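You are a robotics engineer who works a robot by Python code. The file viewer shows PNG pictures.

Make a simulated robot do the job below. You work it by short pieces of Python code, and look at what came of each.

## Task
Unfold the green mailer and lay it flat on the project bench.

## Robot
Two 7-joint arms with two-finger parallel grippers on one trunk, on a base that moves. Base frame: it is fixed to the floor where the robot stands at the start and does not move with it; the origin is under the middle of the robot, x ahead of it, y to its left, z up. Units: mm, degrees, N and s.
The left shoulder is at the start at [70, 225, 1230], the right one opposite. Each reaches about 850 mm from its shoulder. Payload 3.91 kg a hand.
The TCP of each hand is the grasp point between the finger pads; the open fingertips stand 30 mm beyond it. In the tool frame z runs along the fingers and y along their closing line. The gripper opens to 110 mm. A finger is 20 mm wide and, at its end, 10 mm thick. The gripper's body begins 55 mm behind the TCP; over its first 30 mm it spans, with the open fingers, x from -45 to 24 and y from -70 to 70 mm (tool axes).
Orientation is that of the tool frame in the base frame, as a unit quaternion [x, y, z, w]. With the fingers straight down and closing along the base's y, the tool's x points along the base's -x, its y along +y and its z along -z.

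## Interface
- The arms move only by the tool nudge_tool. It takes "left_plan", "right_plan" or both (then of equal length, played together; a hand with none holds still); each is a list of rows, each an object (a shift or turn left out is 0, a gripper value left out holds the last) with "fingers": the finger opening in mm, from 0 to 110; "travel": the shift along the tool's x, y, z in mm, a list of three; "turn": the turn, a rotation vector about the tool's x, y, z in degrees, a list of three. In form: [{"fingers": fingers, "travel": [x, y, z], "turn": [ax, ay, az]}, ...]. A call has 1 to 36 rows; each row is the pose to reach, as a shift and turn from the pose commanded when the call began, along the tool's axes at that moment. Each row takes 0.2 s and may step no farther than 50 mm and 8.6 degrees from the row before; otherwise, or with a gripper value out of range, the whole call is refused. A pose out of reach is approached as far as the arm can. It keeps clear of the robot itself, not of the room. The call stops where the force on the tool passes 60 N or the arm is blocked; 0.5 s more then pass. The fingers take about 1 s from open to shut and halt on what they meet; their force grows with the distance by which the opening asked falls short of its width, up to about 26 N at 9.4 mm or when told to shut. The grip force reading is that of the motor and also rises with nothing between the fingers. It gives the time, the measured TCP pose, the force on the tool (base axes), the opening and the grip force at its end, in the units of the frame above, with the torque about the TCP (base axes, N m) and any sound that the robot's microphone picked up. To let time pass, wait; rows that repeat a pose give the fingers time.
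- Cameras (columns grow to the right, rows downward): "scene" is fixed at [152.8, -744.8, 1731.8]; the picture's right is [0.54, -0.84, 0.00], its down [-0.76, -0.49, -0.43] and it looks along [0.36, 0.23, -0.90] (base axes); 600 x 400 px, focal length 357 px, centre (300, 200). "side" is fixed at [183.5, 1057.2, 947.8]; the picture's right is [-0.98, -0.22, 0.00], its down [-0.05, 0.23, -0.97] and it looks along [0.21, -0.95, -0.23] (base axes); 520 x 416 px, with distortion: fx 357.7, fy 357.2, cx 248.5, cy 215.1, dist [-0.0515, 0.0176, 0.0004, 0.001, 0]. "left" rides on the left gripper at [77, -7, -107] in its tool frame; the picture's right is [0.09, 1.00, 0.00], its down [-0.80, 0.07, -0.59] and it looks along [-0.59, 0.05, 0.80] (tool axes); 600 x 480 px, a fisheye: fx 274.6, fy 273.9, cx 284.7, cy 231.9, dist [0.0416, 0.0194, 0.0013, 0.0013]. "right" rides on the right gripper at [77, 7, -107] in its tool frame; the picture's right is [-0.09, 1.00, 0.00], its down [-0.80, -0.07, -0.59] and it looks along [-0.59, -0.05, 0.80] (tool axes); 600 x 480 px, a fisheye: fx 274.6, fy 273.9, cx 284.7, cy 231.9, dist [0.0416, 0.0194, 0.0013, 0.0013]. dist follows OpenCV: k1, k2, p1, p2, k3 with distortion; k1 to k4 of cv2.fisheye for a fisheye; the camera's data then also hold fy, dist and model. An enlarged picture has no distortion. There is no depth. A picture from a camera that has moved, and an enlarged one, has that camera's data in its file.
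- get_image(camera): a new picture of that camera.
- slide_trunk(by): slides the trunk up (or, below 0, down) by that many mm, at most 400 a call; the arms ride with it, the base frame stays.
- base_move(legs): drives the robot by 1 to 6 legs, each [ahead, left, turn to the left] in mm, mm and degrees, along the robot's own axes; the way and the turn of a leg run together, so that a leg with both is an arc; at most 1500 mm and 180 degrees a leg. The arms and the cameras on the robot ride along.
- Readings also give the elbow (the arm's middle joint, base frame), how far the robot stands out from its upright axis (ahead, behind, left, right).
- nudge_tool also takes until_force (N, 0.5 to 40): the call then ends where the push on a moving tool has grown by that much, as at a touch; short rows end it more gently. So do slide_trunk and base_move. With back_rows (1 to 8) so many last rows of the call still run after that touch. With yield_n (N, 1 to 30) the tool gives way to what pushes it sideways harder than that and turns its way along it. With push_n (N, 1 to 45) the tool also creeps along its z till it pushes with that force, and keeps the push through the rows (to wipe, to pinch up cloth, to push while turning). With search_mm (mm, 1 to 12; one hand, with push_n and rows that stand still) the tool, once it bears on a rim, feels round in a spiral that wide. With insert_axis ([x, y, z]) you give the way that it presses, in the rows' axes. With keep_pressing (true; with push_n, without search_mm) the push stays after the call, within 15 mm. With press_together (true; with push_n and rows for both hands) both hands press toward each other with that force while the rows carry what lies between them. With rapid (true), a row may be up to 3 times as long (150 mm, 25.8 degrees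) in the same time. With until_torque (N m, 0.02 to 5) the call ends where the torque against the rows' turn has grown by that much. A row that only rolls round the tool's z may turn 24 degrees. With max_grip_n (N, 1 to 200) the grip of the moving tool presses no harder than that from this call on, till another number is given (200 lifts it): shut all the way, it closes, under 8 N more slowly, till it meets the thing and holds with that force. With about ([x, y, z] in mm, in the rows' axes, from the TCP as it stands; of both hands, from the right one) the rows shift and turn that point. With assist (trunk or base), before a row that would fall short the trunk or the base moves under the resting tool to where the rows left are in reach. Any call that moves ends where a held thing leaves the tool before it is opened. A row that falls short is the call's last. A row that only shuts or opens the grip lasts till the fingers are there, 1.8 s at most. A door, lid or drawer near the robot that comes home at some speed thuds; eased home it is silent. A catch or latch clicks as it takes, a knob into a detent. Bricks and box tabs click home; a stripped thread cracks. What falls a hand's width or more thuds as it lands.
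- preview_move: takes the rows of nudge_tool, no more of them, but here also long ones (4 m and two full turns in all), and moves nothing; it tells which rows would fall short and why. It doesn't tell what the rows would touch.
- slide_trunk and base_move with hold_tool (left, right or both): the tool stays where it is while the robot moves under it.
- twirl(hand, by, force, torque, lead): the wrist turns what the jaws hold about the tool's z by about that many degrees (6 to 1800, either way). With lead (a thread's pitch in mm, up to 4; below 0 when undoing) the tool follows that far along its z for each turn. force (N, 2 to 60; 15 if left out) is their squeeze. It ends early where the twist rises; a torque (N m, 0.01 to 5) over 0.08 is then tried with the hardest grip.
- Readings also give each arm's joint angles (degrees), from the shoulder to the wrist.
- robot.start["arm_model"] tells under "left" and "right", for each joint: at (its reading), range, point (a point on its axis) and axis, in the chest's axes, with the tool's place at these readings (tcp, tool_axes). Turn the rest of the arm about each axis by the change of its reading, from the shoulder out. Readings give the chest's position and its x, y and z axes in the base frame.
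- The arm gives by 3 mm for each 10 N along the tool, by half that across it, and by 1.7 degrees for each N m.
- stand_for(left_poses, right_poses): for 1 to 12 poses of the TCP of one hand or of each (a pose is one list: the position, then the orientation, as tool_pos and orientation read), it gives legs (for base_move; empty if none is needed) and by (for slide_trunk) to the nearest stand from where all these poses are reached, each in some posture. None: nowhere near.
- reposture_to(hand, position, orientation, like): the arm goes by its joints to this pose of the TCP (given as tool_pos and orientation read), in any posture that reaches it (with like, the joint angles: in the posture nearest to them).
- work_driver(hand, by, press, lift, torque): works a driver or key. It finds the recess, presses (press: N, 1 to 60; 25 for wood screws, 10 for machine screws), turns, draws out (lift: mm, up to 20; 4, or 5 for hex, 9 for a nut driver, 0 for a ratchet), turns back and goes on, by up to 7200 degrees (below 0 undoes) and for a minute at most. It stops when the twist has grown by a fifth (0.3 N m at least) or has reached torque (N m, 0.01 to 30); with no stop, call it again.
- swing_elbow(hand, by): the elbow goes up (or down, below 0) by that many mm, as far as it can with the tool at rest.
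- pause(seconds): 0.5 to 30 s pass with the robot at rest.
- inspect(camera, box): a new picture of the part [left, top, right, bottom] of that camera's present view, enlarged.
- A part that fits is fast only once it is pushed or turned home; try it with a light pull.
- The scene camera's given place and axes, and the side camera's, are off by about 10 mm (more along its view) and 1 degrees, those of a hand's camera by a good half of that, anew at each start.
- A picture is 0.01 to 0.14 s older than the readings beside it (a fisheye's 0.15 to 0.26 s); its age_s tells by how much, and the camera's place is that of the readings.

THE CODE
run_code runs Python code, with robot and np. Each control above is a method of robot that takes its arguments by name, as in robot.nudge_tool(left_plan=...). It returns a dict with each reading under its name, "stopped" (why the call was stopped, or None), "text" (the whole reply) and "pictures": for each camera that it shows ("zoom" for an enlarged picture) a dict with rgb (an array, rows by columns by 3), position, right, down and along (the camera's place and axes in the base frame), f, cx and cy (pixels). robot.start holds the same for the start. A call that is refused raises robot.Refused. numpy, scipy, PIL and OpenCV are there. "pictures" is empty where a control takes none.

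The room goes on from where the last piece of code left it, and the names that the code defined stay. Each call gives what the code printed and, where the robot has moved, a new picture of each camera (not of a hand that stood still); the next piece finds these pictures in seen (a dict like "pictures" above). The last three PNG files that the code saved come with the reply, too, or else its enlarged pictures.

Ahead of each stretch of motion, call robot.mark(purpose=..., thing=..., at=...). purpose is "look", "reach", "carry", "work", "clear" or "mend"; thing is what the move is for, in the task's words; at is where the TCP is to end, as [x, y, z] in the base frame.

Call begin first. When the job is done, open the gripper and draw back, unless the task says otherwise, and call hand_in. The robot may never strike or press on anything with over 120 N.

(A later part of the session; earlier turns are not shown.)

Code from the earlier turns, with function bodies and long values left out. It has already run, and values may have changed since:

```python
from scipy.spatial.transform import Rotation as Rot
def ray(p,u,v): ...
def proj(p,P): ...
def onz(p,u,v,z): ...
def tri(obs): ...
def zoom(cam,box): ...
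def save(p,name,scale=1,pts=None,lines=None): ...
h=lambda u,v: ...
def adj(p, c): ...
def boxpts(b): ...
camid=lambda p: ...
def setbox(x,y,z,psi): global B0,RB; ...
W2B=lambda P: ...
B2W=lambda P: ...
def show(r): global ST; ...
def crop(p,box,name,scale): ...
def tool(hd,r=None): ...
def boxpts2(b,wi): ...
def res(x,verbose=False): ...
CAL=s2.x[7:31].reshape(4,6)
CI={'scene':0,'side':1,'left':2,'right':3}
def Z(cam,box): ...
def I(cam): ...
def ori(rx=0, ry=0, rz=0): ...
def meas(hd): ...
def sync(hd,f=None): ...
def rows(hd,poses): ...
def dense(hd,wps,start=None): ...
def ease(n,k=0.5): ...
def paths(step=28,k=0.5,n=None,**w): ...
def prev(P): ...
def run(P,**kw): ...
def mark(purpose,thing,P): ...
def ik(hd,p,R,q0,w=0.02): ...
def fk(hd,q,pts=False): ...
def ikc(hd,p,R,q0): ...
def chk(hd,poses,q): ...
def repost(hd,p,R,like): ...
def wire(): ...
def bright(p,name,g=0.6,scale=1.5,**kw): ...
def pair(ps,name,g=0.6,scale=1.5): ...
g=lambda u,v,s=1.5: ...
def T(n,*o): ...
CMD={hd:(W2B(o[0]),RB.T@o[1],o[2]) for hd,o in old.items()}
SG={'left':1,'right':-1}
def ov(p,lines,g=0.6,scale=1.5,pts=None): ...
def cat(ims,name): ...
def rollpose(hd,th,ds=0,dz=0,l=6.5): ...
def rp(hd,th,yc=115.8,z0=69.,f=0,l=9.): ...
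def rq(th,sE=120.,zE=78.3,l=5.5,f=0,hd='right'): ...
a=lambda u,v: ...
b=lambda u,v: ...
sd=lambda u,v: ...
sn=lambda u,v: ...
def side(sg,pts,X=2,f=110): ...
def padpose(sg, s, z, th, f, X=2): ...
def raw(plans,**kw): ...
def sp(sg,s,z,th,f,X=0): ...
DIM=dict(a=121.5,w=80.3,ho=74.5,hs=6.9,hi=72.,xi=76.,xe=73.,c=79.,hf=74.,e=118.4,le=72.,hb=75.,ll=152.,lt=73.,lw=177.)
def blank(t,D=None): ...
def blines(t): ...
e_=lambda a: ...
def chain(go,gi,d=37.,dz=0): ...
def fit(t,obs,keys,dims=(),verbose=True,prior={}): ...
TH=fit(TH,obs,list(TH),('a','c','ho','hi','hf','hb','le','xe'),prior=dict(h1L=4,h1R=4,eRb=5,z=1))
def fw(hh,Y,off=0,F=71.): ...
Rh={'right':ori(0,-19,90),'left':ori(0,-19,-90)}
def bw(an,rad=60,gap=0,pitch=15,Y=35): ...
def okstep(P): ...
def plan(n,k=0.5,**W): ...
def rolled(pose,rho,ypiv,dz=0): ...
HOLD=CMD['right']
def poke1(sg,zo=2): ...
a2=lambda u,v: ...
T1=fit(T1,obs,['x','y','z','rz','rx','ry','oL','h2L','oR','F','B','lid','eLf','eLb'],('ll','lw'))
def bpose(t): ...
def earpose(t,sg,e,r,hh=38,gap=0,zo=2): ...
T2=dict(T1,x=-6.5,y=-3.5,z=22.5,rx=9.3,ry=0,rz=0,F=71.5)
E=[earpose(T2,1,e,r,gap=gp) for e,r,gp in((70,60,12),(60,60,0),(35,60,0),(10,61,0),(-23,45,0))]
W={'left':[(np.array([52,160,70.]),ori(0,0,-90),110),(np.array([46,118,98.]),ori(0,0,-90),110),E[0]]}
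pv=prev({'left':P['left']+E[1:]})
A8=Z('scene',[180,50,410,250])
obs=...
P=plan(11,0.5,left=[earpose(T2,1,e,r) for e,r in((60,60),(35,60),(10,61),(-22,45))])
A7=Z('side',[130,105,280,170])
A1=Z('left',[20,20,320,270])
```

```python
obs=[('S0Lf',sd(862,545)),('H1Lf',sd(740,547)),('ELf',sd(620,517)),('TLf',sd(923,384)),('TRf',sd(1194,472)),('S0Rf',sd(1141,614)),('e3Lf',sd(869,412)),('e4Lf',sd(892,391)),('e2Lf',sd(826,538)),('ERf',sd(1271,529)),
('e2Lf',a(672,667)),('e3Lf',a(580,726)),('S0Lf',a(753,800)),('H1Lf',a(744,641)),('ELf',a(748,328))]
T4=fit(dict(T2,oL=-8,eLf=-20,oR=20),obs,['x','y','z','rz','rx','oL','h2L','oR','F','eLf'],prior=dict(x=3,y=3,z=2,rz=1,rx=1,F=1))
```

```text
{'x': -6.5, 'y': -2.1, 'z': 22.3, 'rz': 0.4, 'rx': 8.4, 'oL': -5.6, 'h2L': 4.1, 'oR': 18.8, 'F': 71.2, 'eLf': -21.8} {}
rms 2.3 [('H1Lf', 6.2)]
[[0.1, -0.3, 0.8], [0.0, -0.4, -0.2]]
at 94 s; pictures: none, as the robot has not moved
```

```python
W={'left':[(np.array([-28,160,98.]),ori(0,0,-90),105),(np.array([-70,150,140.]),ori(0,-10,-90),70),(np.array([-112,125,128.]),ori(0,-17,-90),45)]}
P=plan(10,0.4,**W);n=len(P['left'])
P['right']=[rolled(HOLD,10*(1-u),-121.5,0.5*(1-u)) for u in ease(n-2,0.8)]+[(HOLD[0],HOLD[1],0),(HOLD[0],HOLD[1],30)]
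save_=dict(CMD);CMD.update({hd:P[hd][-1] for hd in P})
W2={'right':[(fw(70,-12),Rh['right'],36),(np.array([-105,-40,118.]),ori(0,-16,90),50),(np.array([-20,-92,128.]),ori(0,-5,90),90),(np.array([55,-103,108.]),ori(0,0,90),110)],
    'left':[(np.array([-118,108,124.]),Rh['left'],42)]}
Pa=plan(10,0.4,**W2)
CMD.update({hd:Pa[hd][-1] for hd in Pa})
Pb=plan(8,0.5,left=[(fw(100,25),Rh['left'],40),(fw(70,10),Rh['left'],36),(fw(32,10),Rh['left'],32)])
# one flowing path for the left, started a little after the right has gone
CMD.update({hd:P[hd][-1] for hd in P})
PR=plan(13,0.4,right=W2['right'])['right'];PL=plan(13,0.5,left=[(np.array([-120,70,118.]),Rh['left'],42),(fw(100,18),Rh['left'],40),(fw(70,10),Rh['left'],36),(fw(32,10),Rh['left'],32)])['left']
P2={'right':PR+[PR[-1]]*4,'left':[P['left'][-1]]*4+PL};CMD.update(save_)
for x,y in zip(P2['left'],P2['right']):print(x[0],y[0])
pv=prev({hd:P[hd]+P2[hd] for hd in SG})
```

```text
[-112.  125.  128.] [-101.4  -10.3   44.2]
[-112.  125.  128.] [-106.5  -11.2   58.2]
[-112.  125.  128.] [-107.7  -13.5   75.4]
[-112.  125.  128.] [-106.9  -23.7   99.2]
[-113.7  117.7  127.4] [-105.2  -39.1  117.6]
[-115.5  109.   126.2] [-93.6 -55.1 122.5]
[-117.6   97.7  124.3] [-66.4 -73.1 126. ]
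[-119.4   83.3  121.3] [-35.3 -87.3 127.7]
[-120.    66.1  117. ] [-10.6 -94.2 127.5]
[-119.5   44.5  110.8] [ 10.  -98.5 123.8]
[-118.4   24.6  102. ] [  27.5 -101.2  118.5]
[-115.9   14.8   89.6] [  42.  -102.6  113.2]
[-109.3   10.2   71.9] [  55. -103.  108.]
[-104.5   10.    57.9] [  55. -103.  108.]
[-100.7   10.    47. ] [  55. -103.  108.]
[-97.8  10.   38.6] [  55. -103.  108.]
[-95.4  10.   31.7] [  55. -103.  108.]
every row is in reach
at 94 s; pictures: scene, side
```

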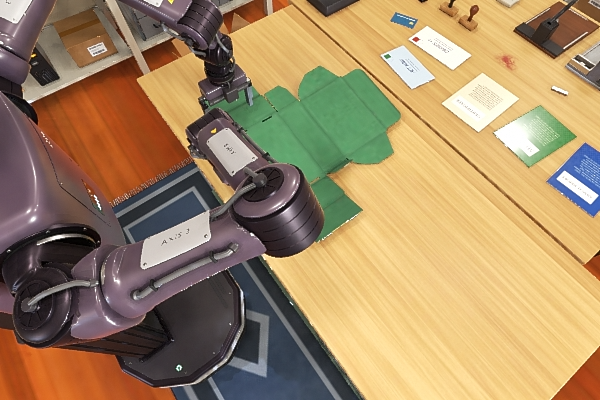

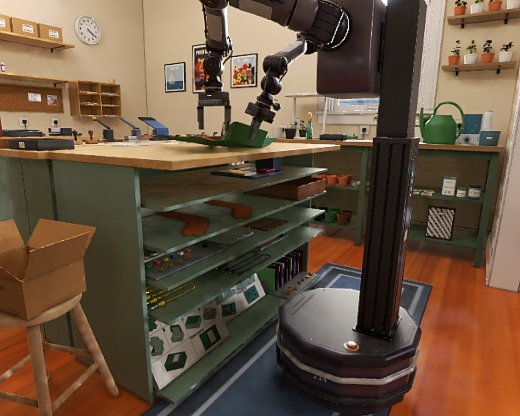

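```python
W={'left':[(np.array([-28,162,98.]),ori(0,0,-90),105),(np.array([-70,158,140.]),ori(0,-10,-90),70),(np.array([-112,148,126.]),ori(0,-17,-90),45)]}
P=plan(10,0.4,**W);n=len(P['left'])
P['right']=[rolled(HOLD,10*(1-u),-121.5,0.5*(1-u)) for u in ease(n-2,0.8)]+[(HOLD[0],HOLD[1],0),(HOLD[0],HOLD[1],30)]
robot.mark(purpose='carry',thing='green mailer',at=B2W(HOLD[0]-30*HOLD[1][:,2]).round().tolist())
r=run(P)
A7=Z('side',[130,115,280,175]);bright(A7,'b.png',0.7,2.5)
if not r['stopped']:
    PR=plan(13,0.4,right=W2['right'])['right'];PL=plan(13,0.5,left=[(np.array([-120,75,118.]),Rh['left'],42),(fw(100,18),Rh['left'],40),(fw(70,10),Rh['left'],36),(fw(32,10),Rh['left'],32)])['left']
    P2={'left':[P['left'][-1]]*4+PL,'right':PR+[PR[-1]]*4}
    mark('reach','front wall and right flaps of the green mailer',P2);r=run(P2)
    A7=Z('side',[130,115,280,175]);bright(A7,'c.png',0.7,2.5)
```

```text
t 97.5 stopped: None
left tcp [-122.   148.5  156.8] tip [-113.3  148.5  128.1] F [-0.6  0.3 -0.6] M [-0.01, -0.0, 0.01] open 45.0 0.1 
    q [121.5, 43.2, -117.2, 129.4, -70.0, -2.6, 83.4] elb [-275.5  412.5  486.3]
right tcp [-104.1   -8.5   58. ] tip [-94.3  -8.7  29.7] F [ 0.2  0.7 -0.8] M [-0.04, 0.0, 0.03] open 29.5 0.1 
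    q [108.3, 7.1, -121.2, 108.5, -60.5, -10.3, 99.3] elb [-186.3 -252.3  463.2]
["left joints allow a turn about the tool's z of: [260.0, -90.0]", "right joints allow a turn about the tool's z of: [80.0, -180.0]"]
t 102.2 stopped: None
left tcp [-106.7    9.1   60.4] tip [-97.    9.2  32.1] F [ 0.5 -0.4 -0.3] M [0.01, -0.01, 0.0] open 32.1 0.0 
    q [105.8, 10.8, -118.2, 109.8, -63.8, -12.5, 96.5] elb [-187.8  261.1  442.5]
right tcp [  54.6 -102.1  137.3] tip [  54.7 -102.1  107.3] F [ 0.1 -0.2  0.1] M [0.01, -0.02, -0.01] open 109.8 0.1 
    q [110.8, 9.0, -125.6, 65.9, -68.3, 31.2, 56.6] elb [-191.4 -260.9  465.5]
["left joints allow a turn about the tool's z of: [210.0, -80.0]", "right joints allow a turn about the tool's z of: [120.0, -240.0]"]
at 102 s; pictures: scene, right, left, side, b.png, c.png
```

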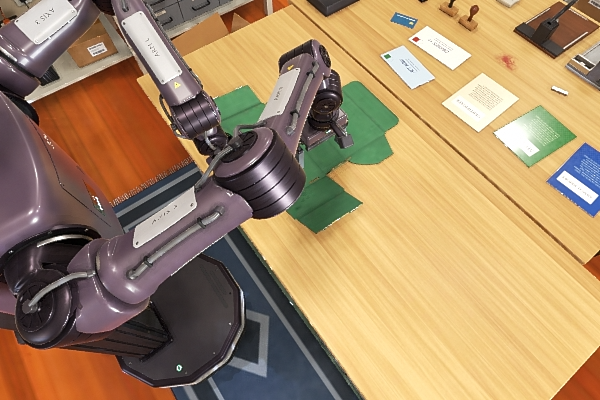

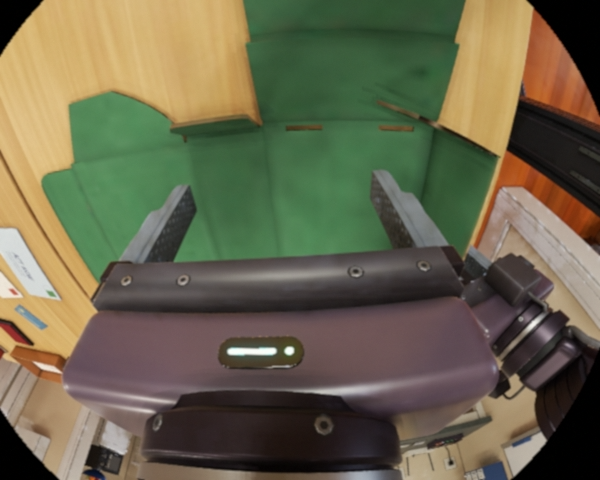

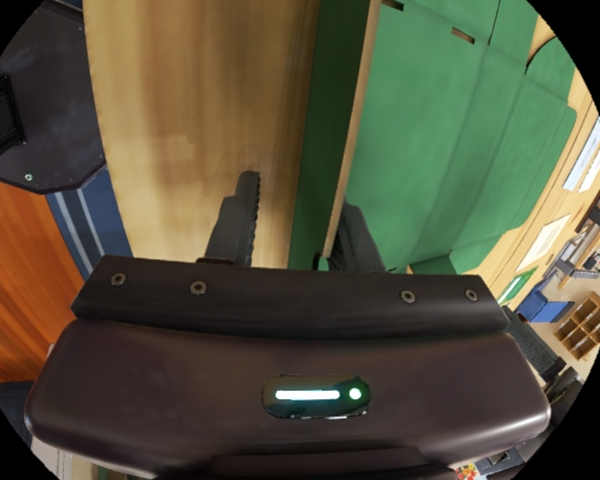

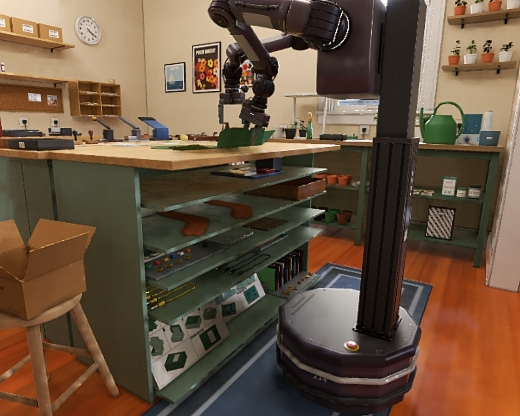

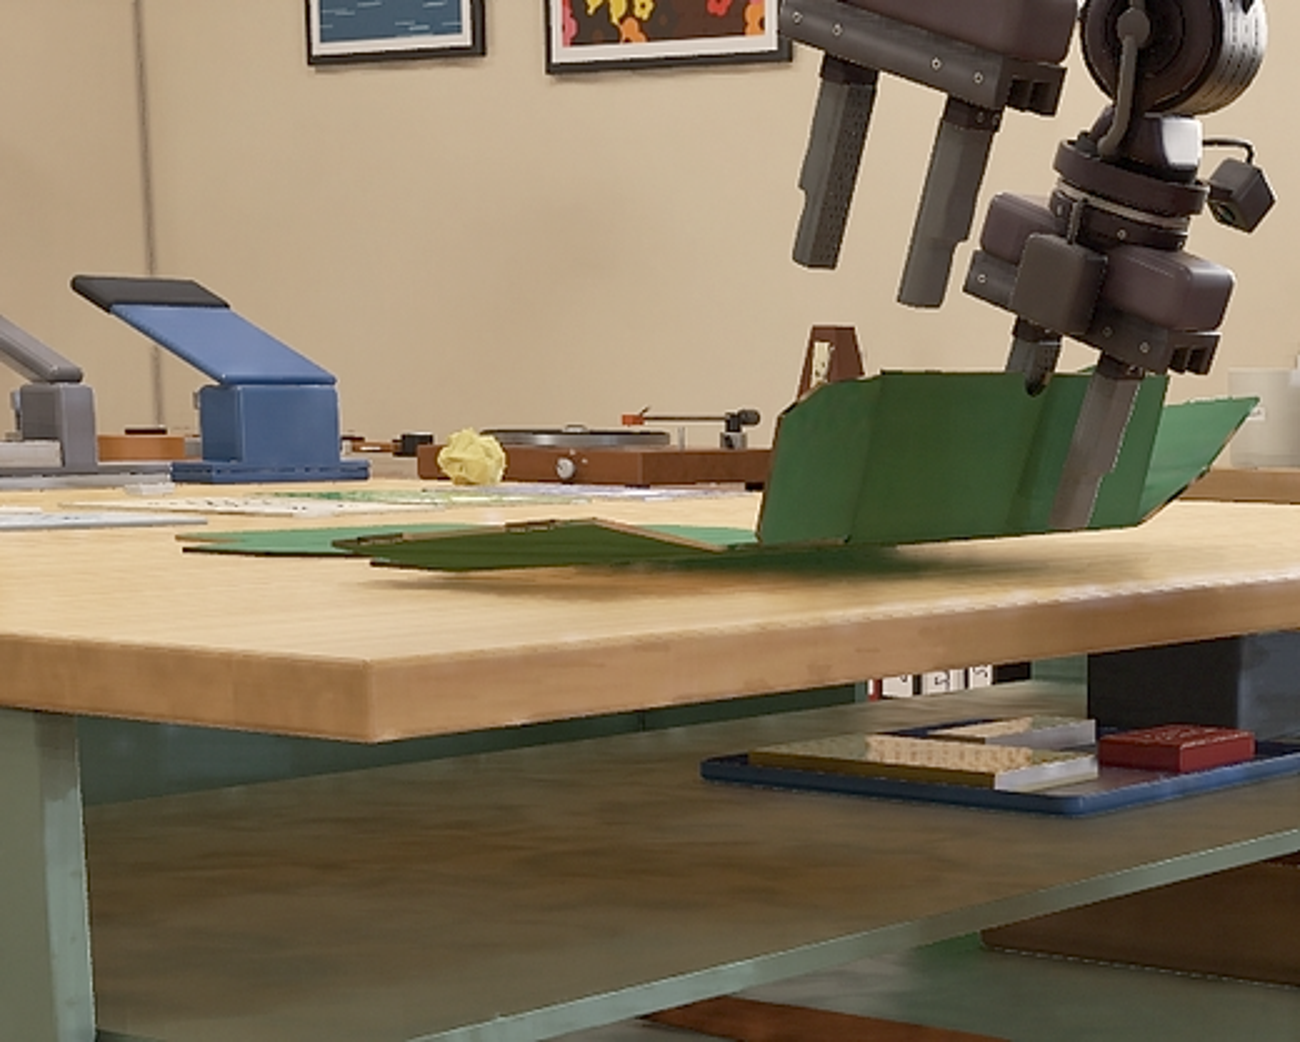

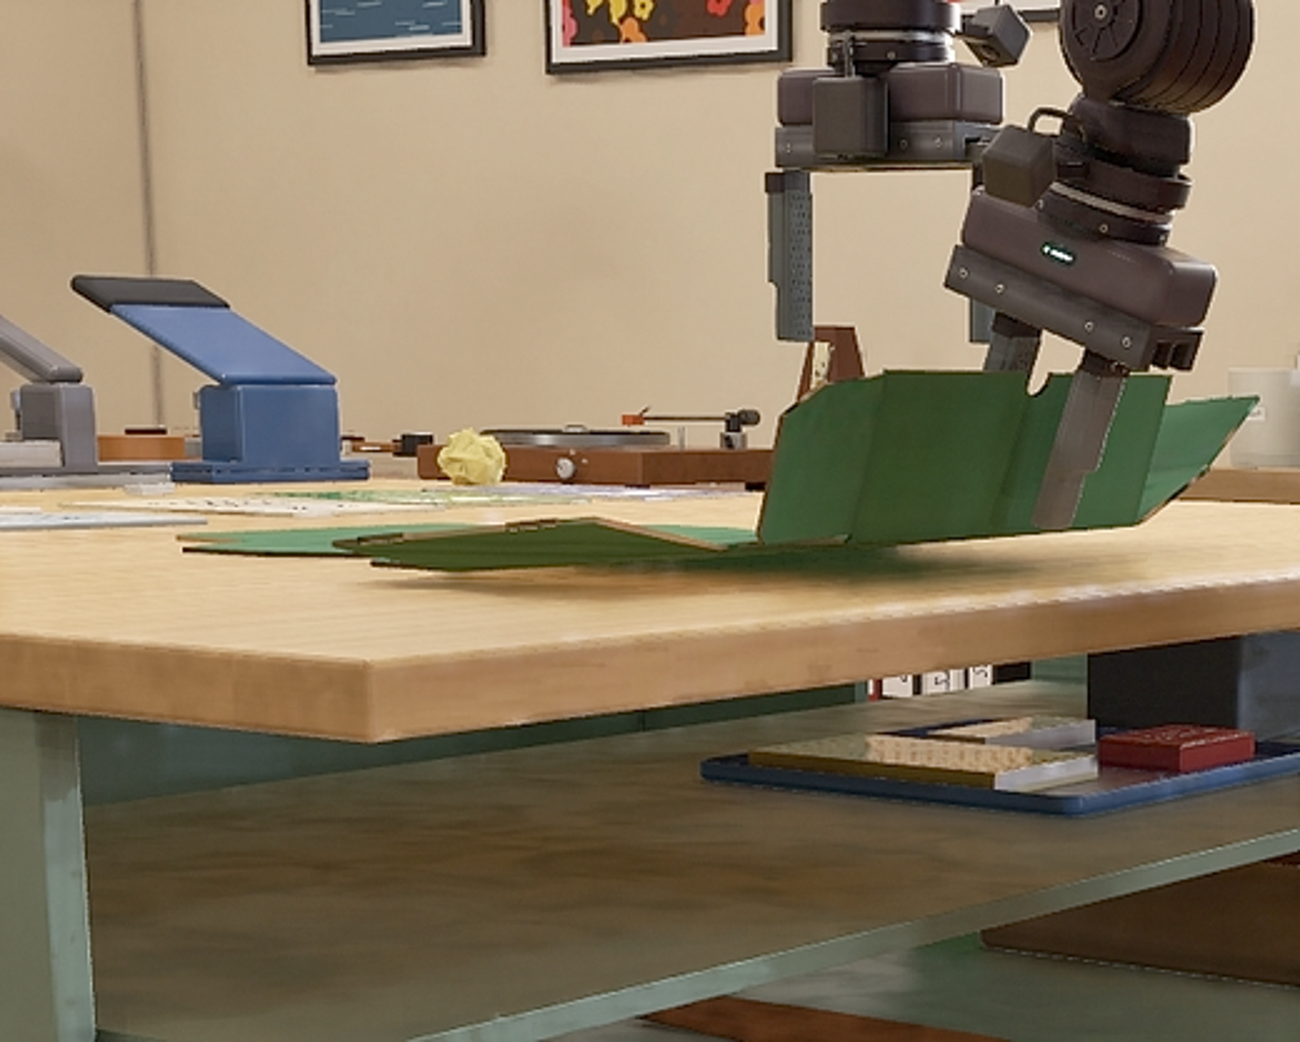

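```python
import inspect as _i
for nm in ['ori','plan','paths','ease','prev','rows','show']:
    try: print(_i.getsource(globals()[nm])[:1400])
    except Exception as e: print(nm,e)
print(DIM)
ps=Z('side',[100,95,310,195]);pc=Z('scene',[170,40,430,260])
bright(ps,'a.png',0.6,2);bright(pc,'b.png',0.7,1.6)
pl=robot.get_image(camera='left')['pictures']['left'];pr=robot.get_image(camera='right')['pictures']['right']
pair([pl,pr],'c.png',0.7,1.3)
```

```text
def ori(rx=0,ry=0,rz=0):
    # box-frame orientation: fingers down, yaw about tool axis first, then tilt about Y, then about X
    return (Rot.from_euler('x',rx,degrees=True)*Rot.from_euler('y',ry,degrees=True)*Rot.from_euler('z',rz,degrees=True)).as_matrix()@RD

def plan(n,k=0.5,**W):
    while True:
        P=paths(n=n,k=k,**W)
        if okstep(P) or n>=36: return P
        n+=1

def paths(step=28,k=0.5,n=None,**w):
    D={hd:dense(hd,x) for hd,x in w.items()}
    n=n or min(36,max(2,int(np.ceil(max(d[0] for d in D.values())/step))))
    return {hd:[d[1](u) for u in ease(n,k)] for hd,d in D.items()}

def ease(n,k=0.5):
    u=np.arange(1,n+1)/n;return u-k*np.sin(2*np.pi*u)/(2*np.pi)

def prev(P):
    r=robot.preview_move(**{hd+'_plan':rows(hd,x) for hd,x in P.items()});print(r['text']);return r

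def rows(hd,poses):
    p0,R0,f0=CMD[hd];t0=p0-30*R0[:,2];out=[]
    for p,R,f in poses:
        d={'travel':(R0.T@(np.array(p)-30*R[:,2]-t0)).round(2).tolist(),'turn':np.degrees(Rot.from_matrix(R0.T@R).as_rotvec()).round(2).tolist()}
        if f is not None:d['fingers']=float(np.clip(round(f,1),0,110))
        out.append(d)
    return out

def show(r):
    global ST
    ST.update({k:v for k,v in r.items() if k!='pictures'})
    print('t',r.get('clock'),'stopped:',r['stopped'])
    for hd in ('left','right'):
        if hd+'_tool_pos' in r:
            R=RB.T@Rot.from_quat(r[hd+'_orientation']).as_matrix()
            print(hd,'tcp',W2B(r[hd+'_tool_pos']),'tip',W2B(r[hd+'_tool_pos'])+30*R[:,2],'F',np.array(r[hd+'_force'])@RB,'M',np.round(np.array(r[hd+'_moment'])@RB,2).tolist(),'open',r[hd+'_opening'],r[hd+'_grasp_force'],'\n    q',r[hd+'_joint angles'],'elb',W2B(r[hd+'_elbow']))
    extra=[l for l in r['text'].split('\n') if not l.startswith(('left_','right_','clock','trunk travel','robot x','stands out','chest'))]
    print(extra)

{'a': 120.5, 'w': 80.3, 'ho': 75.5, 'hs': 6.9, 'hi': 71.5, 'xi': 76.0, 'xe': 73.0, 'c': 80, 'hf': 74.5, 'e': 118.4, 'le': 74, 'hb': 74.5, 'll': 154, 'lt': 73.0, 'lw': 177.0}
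at 102 s; pictures: a.png, b.png, c.png
```

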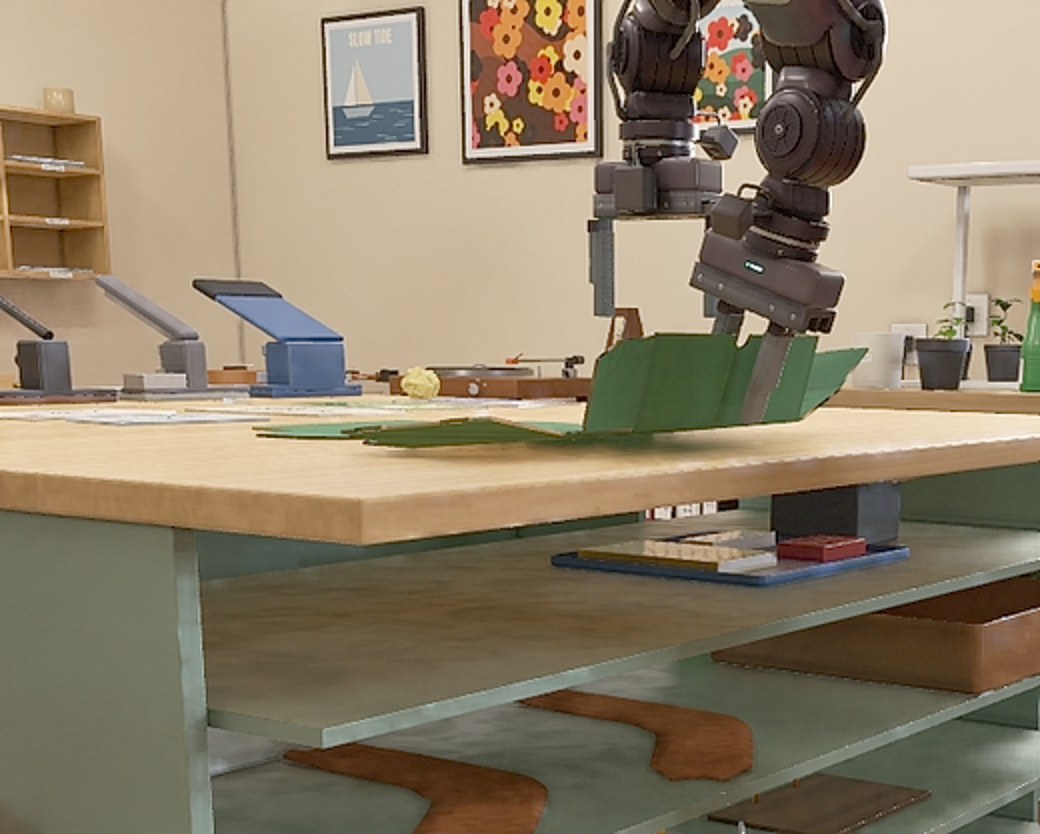

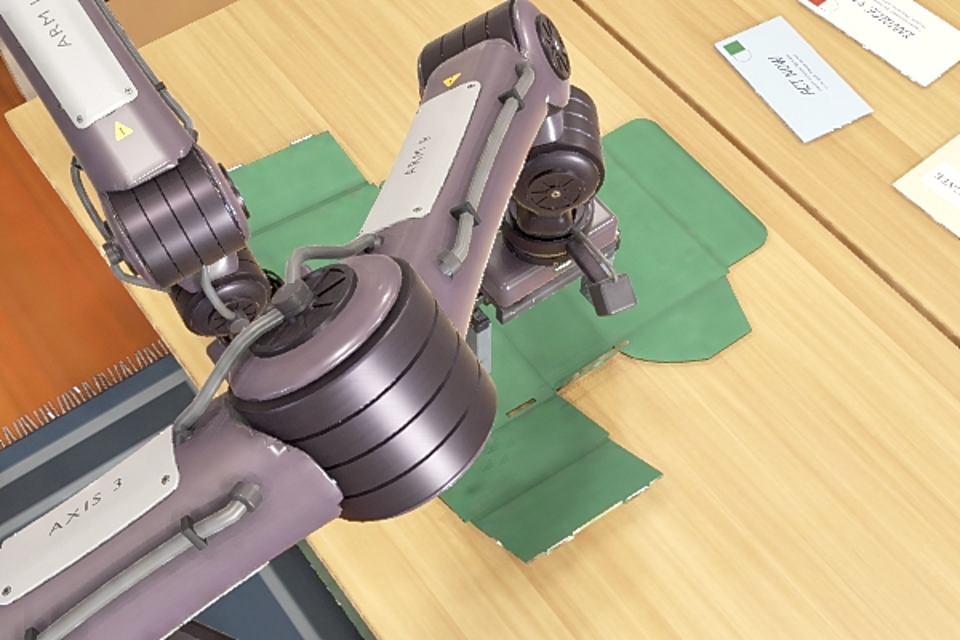

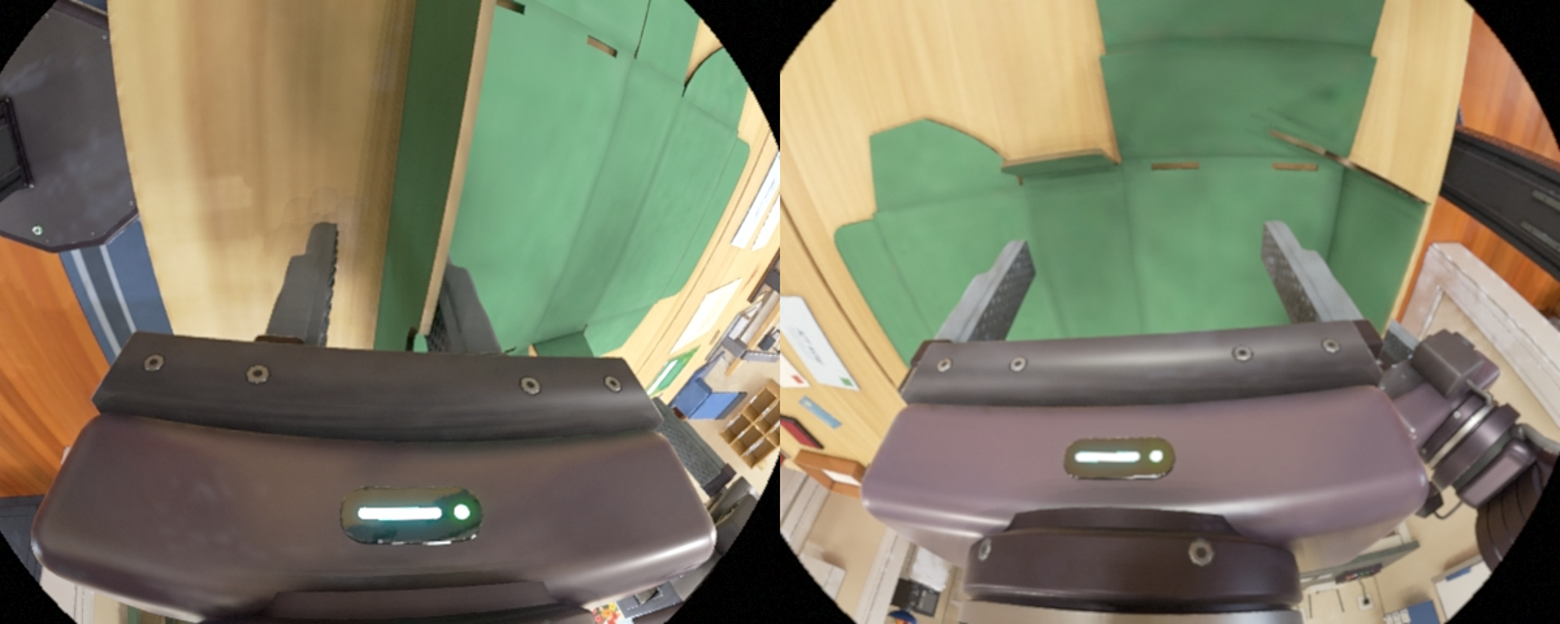

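```python
print(CI, [np.round(c,2) for c in CAL])
A9=Z('right',[120,0,540,200])
T3=dict(T2);T3.update(x=-6,y=-2,z=7,rx=0,ry=5,rz=0,oL=0,eLb=0,eLf=0,B=5,lid=0,F=71.5,oR=20)
cat([ov(A9,blines(T3),0.7,2.2)],'a.png')
bright(A9,'b.png',0.7,2.2)
print(A9['rgb'].shape)
```

```text
{'scene': 0, 'side': 1, 'left': 2, 'right': 3} [array([-7.4,  3.8, 15.5,  0.3, -0.3,  0.3]), array([ -1.5,   8.4, -11.2,  -0.4,   0.7,  -0.5]), array([-3.4,  3.8,  8.1, -0. ,  0.1,  0.5]), array([ 3.5,  5.6, -7.3, -0.1, -0.5, -0.3])]
(600, 600, 3)
at 102 s; pictures: a.png, b.png
```

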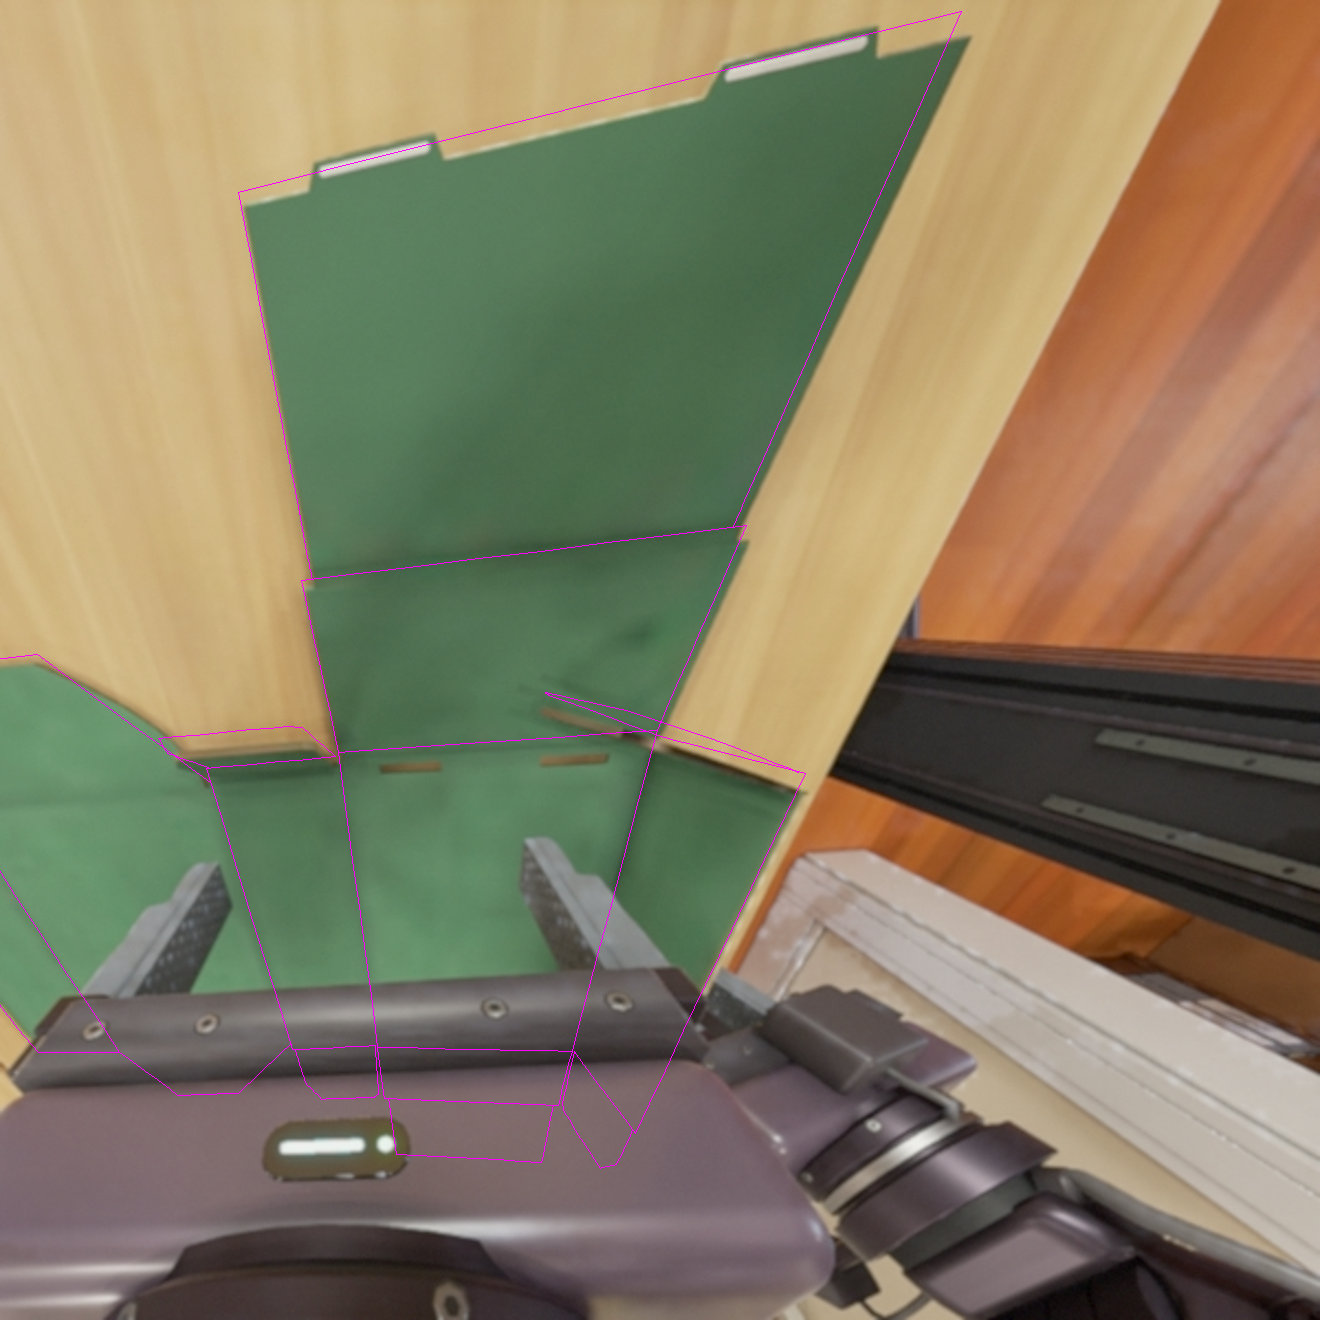

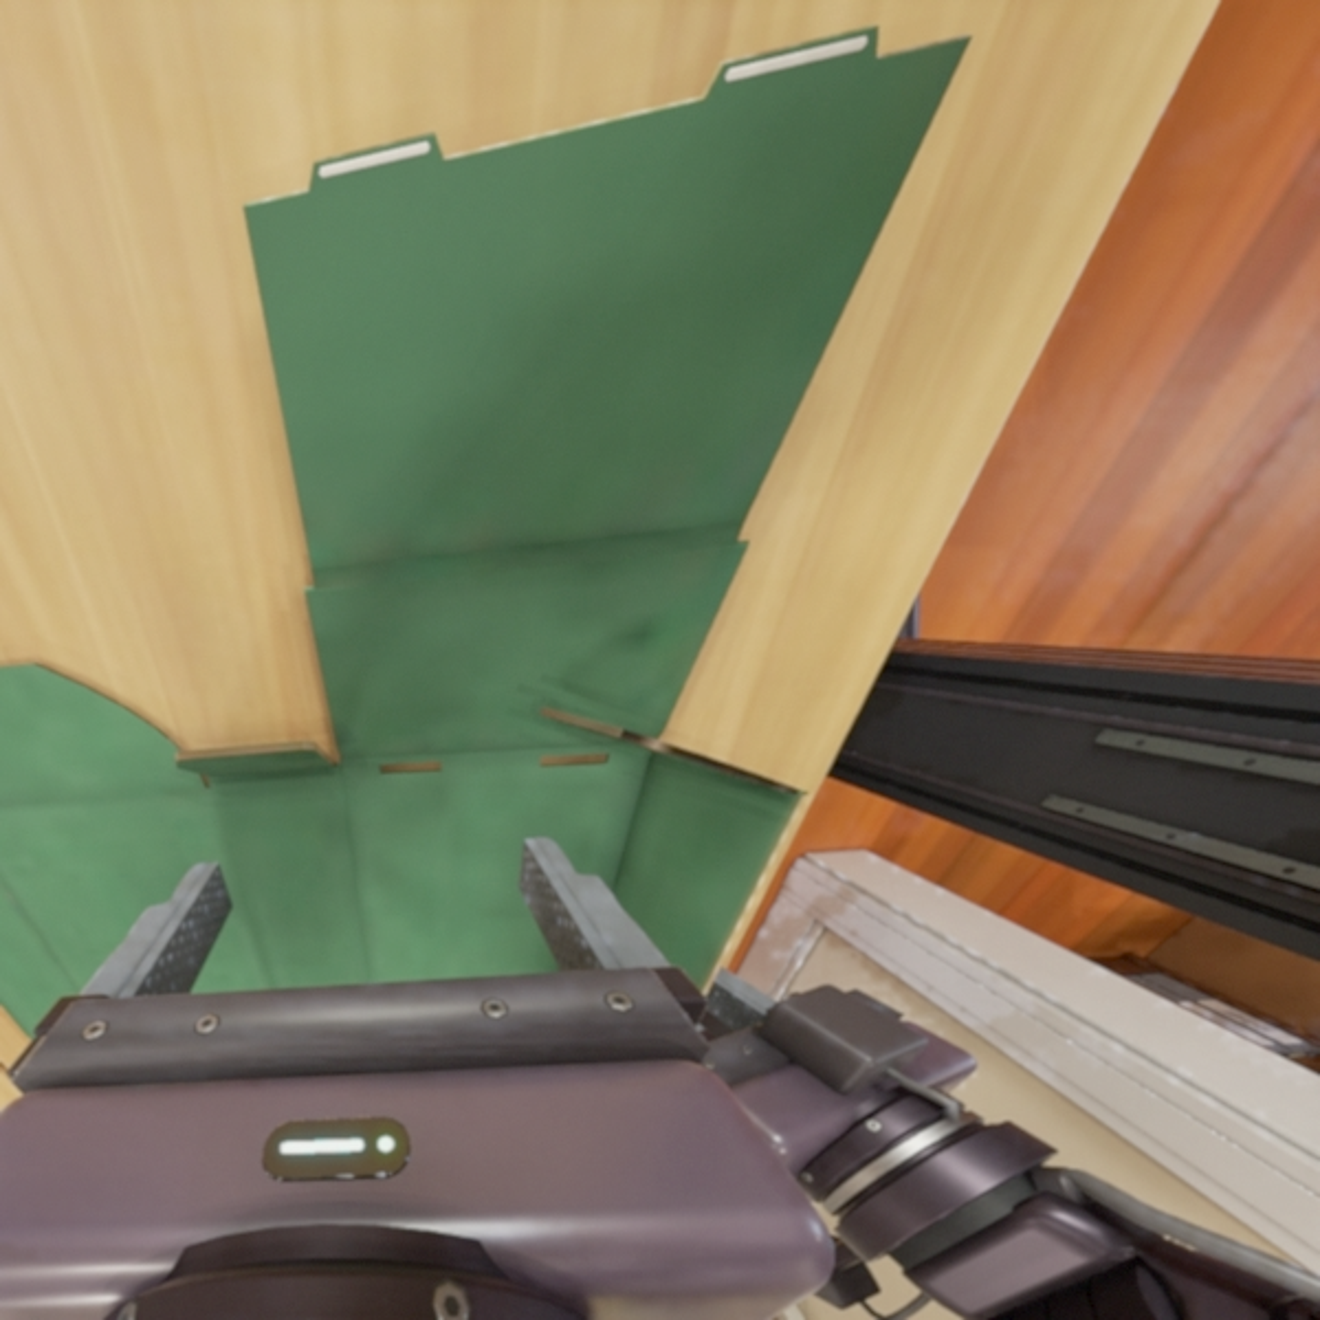

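```python
A10=Z('right',[155,85,275,165]);A11=Z('scene',[290,130,390,230]);A12=Z('side',[205,140,285,190])
cat([ov(A10,blines(T3),0.7,1.6),ov(A11,blines(T3),0.7,1.6)],'a.png')
pair([A10,A11],'b.png',0.7,1.6)
bright(A12,'c.png',0.6,2)
print(A10['rgb'].shape,A11['rgb'].shape,A12['rgb'].shape)
```

```text
(600, 600, 3) (400, 600, 3) (417, 520, 3)
at 102 s; pictures: a.png, b.png, c.png
```

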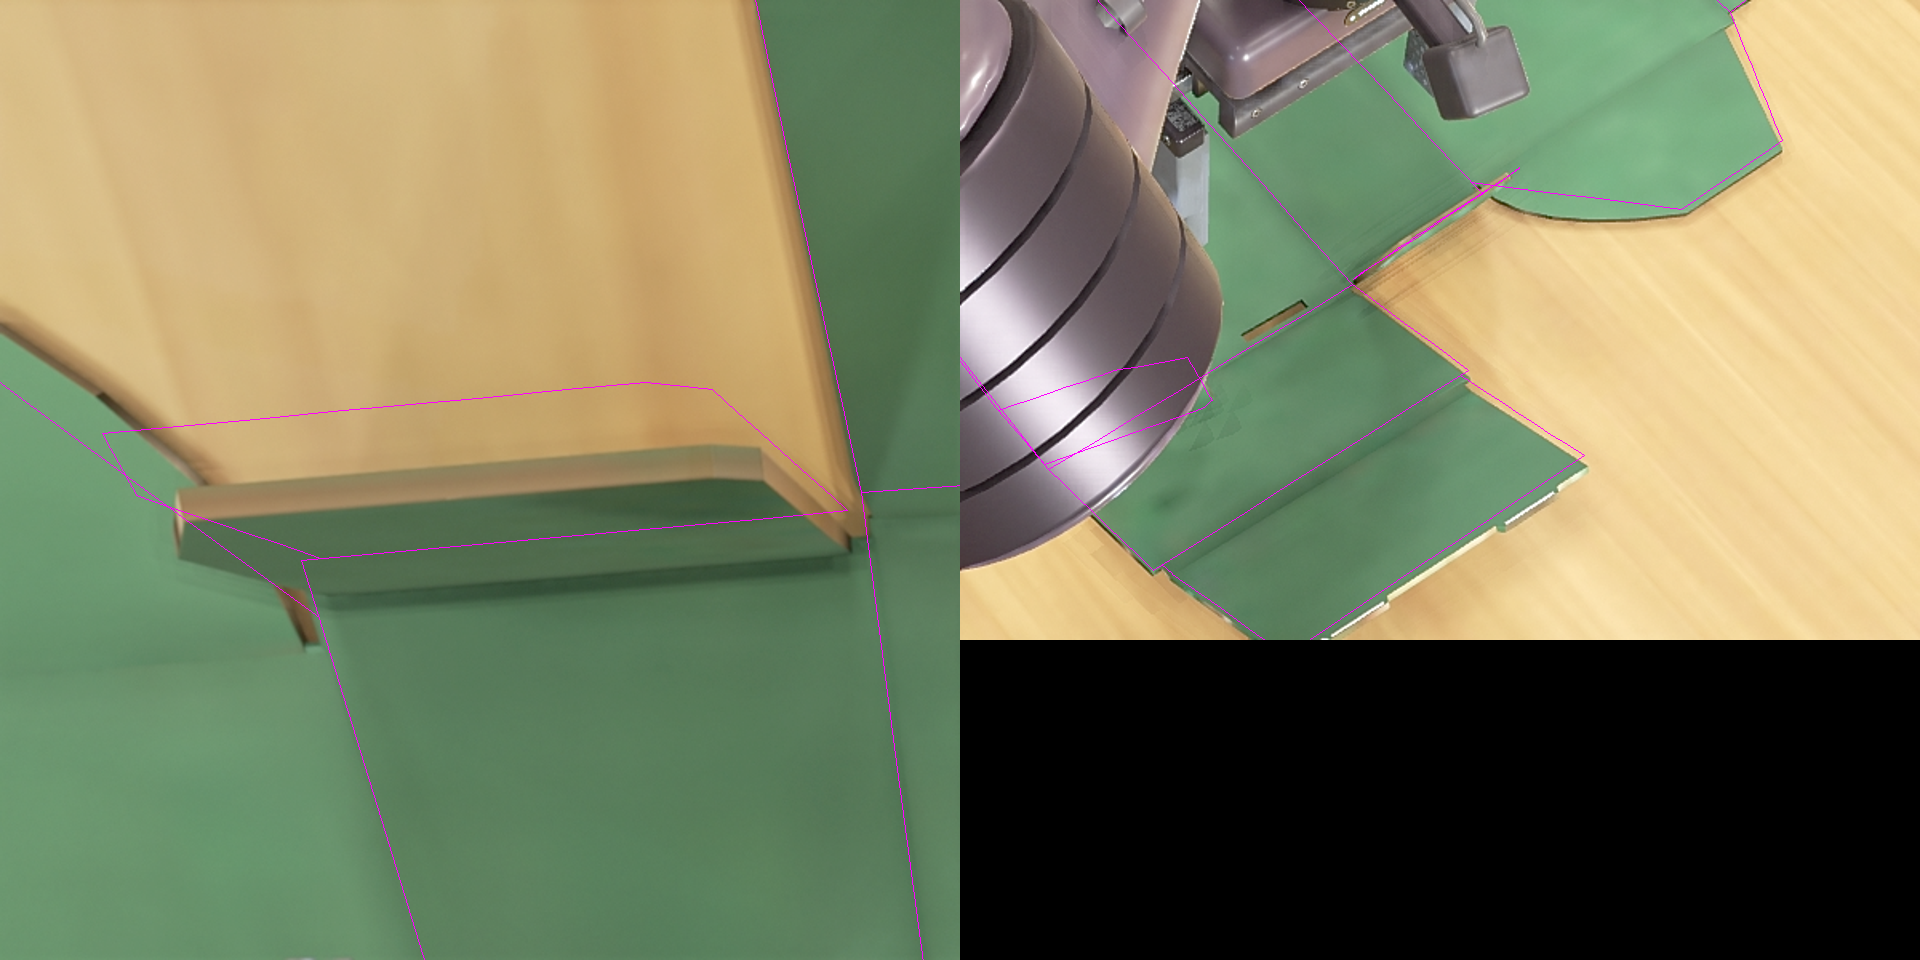

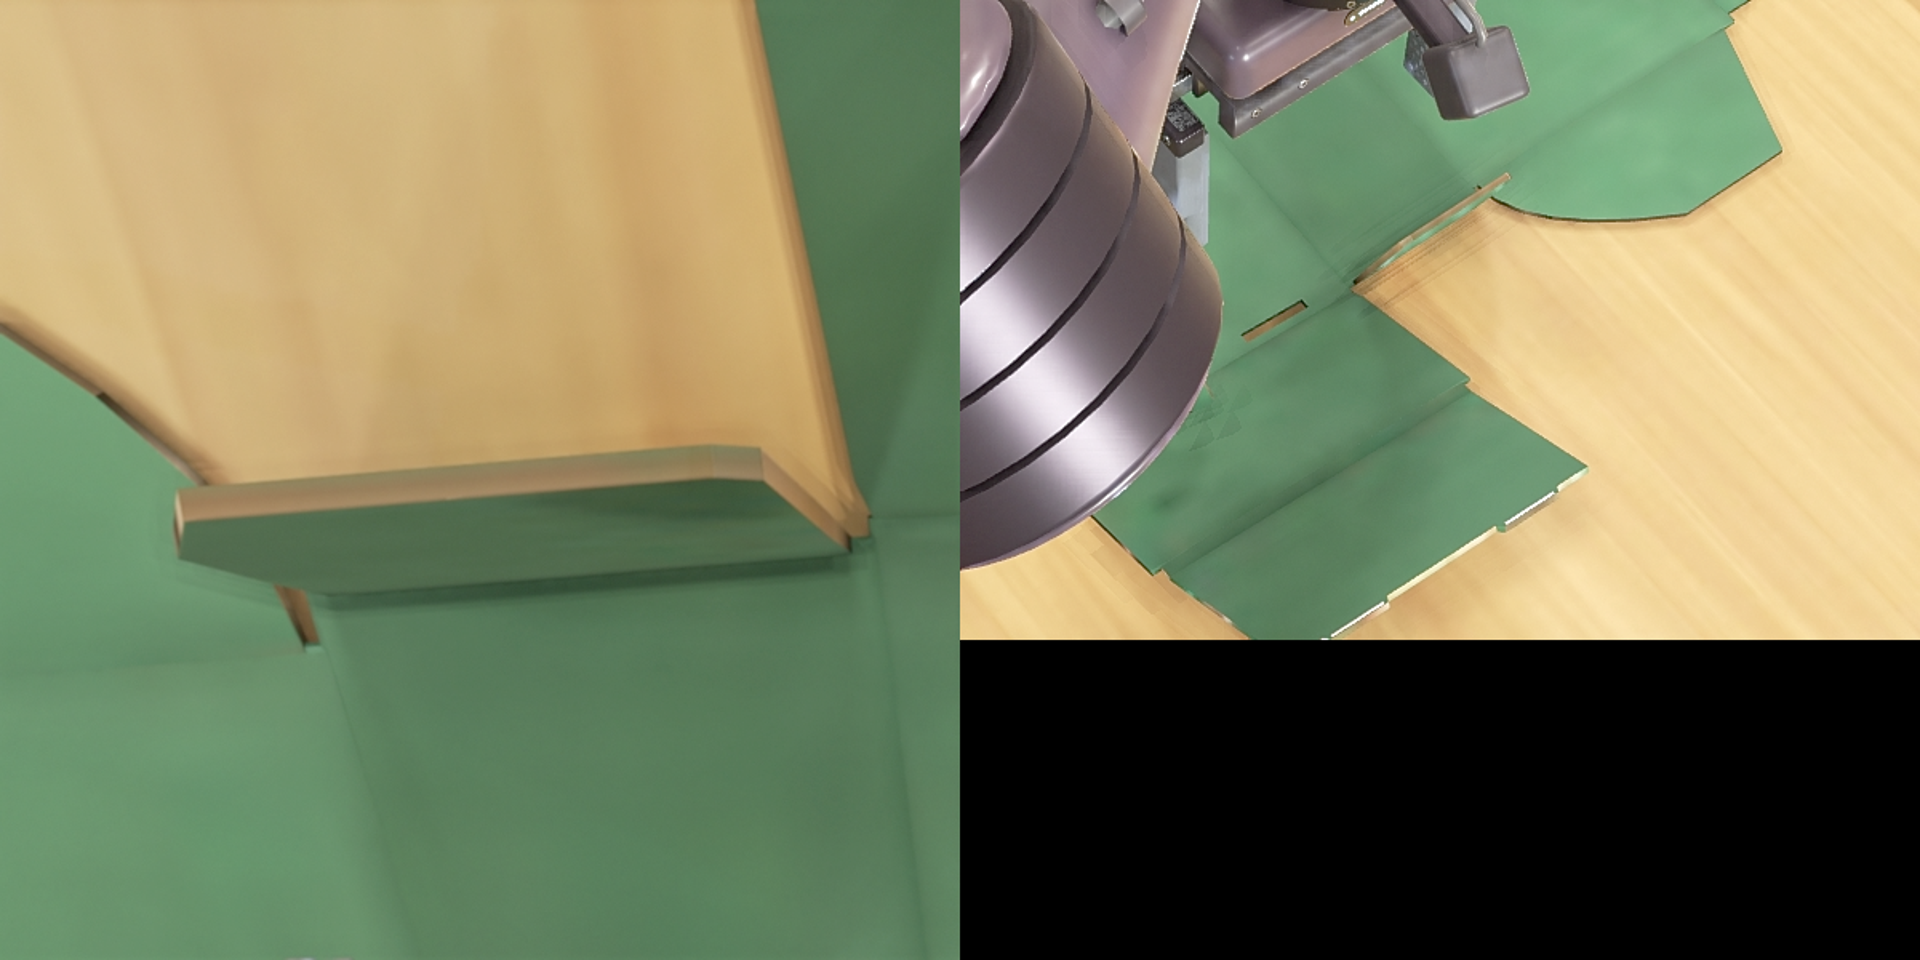

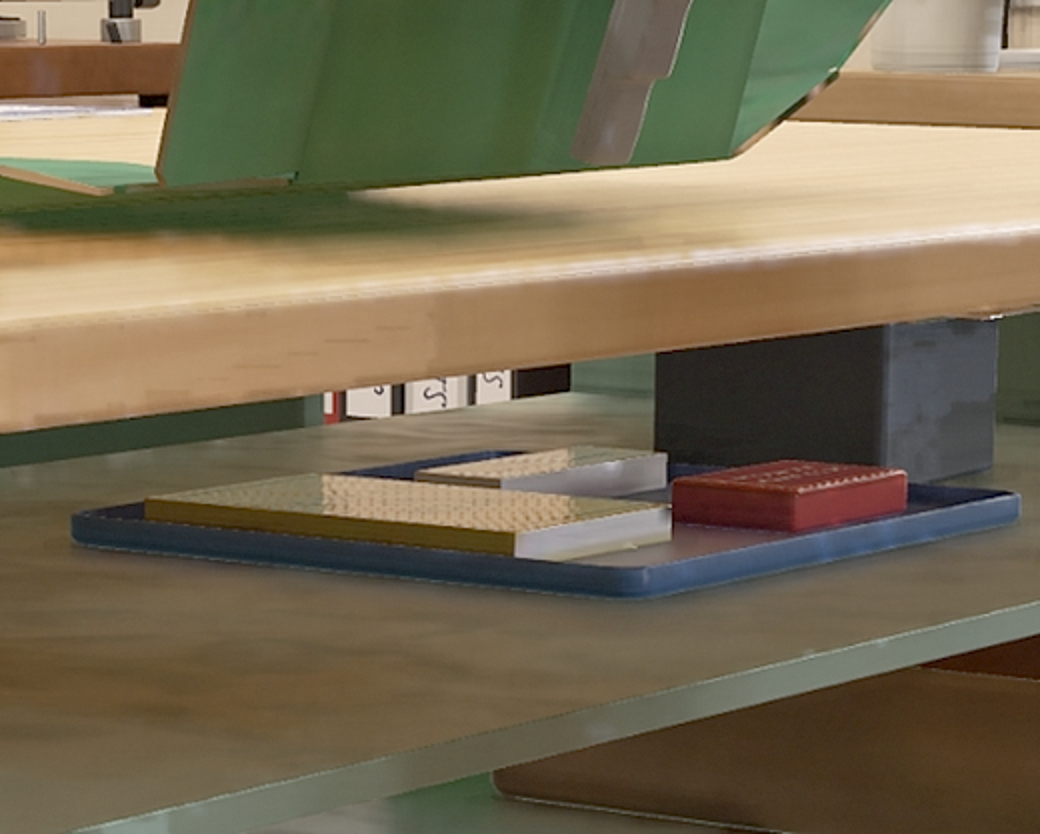

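```python
Rr=ori(0,0,90)
pL=CMD['left']
P=plan(6,0.5,left=[(pL[0],pL[1],0)],right=[(np.array([96,-113,72.]),Rr,104),(np.array([109,-127,38.]),Rr,96),(np.array([109,-129,21.]),Rr,92)])
P['left']=[(pL[0],pL[1],0)]*len(P['right'])
print([np.round(x[0]).tolist()+[round(x[2])] for x in P['right']])
r=prev(P)
if 'every row is in reach' in r['text']:
    mark('reach','green mailer (front wall and back ear)',{'right':P['right']})
    run(P)
    A13=Z('right',[150,60,450,290]);A14=Z('side',[130,105,290,175])
    bright(A13,'a.png',0.7,1.6);bright(A14,'b.png',0.6,2)
```

```text
[[65.0, -104.0, 102.0, 109], [80.0, -107.0, 90.0, 107], [96.0, -113.0, 72.0, 104], [107.0, -123.0, 49.0, 99], [109.0, -128.0, 32.0, 95], [109.0, -129.0, 21.0, 92]]
every row is in reach
t 104.3 stopped: None
left tcp [-105.9    8.6   58.8] tip [-96.2   8.6  30.5] F [0.6 0.3 0.2] M [-0.03, -0.02, -0.03] open 2.9 20.2 
    q [106.1, 10.8, -118.9, 110.0, -62.9, -12.6, 96.6] elb [-186.8  257.7  450. ]
right tcp [ 108.6 -127.2   49.4] tip [ 108.6 -127.2   19.4] F [-0.2  0.   1.1] M [0.01, -0.03, -0.05] open 91.9 0.1 
    q [94.8, -0.9, -134.1, 37.1, -63.4, 37.0, 45.5] elb [-175.9 -210.5  385.3]
["left joints allow a turn about the tool's z of: [210.0, -80.0]", "right joints allow a turn about the tool's z of: [150.0, -230.0]"]
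at 104 s; pictures: scene, right, left, side, a.png, b.png
```

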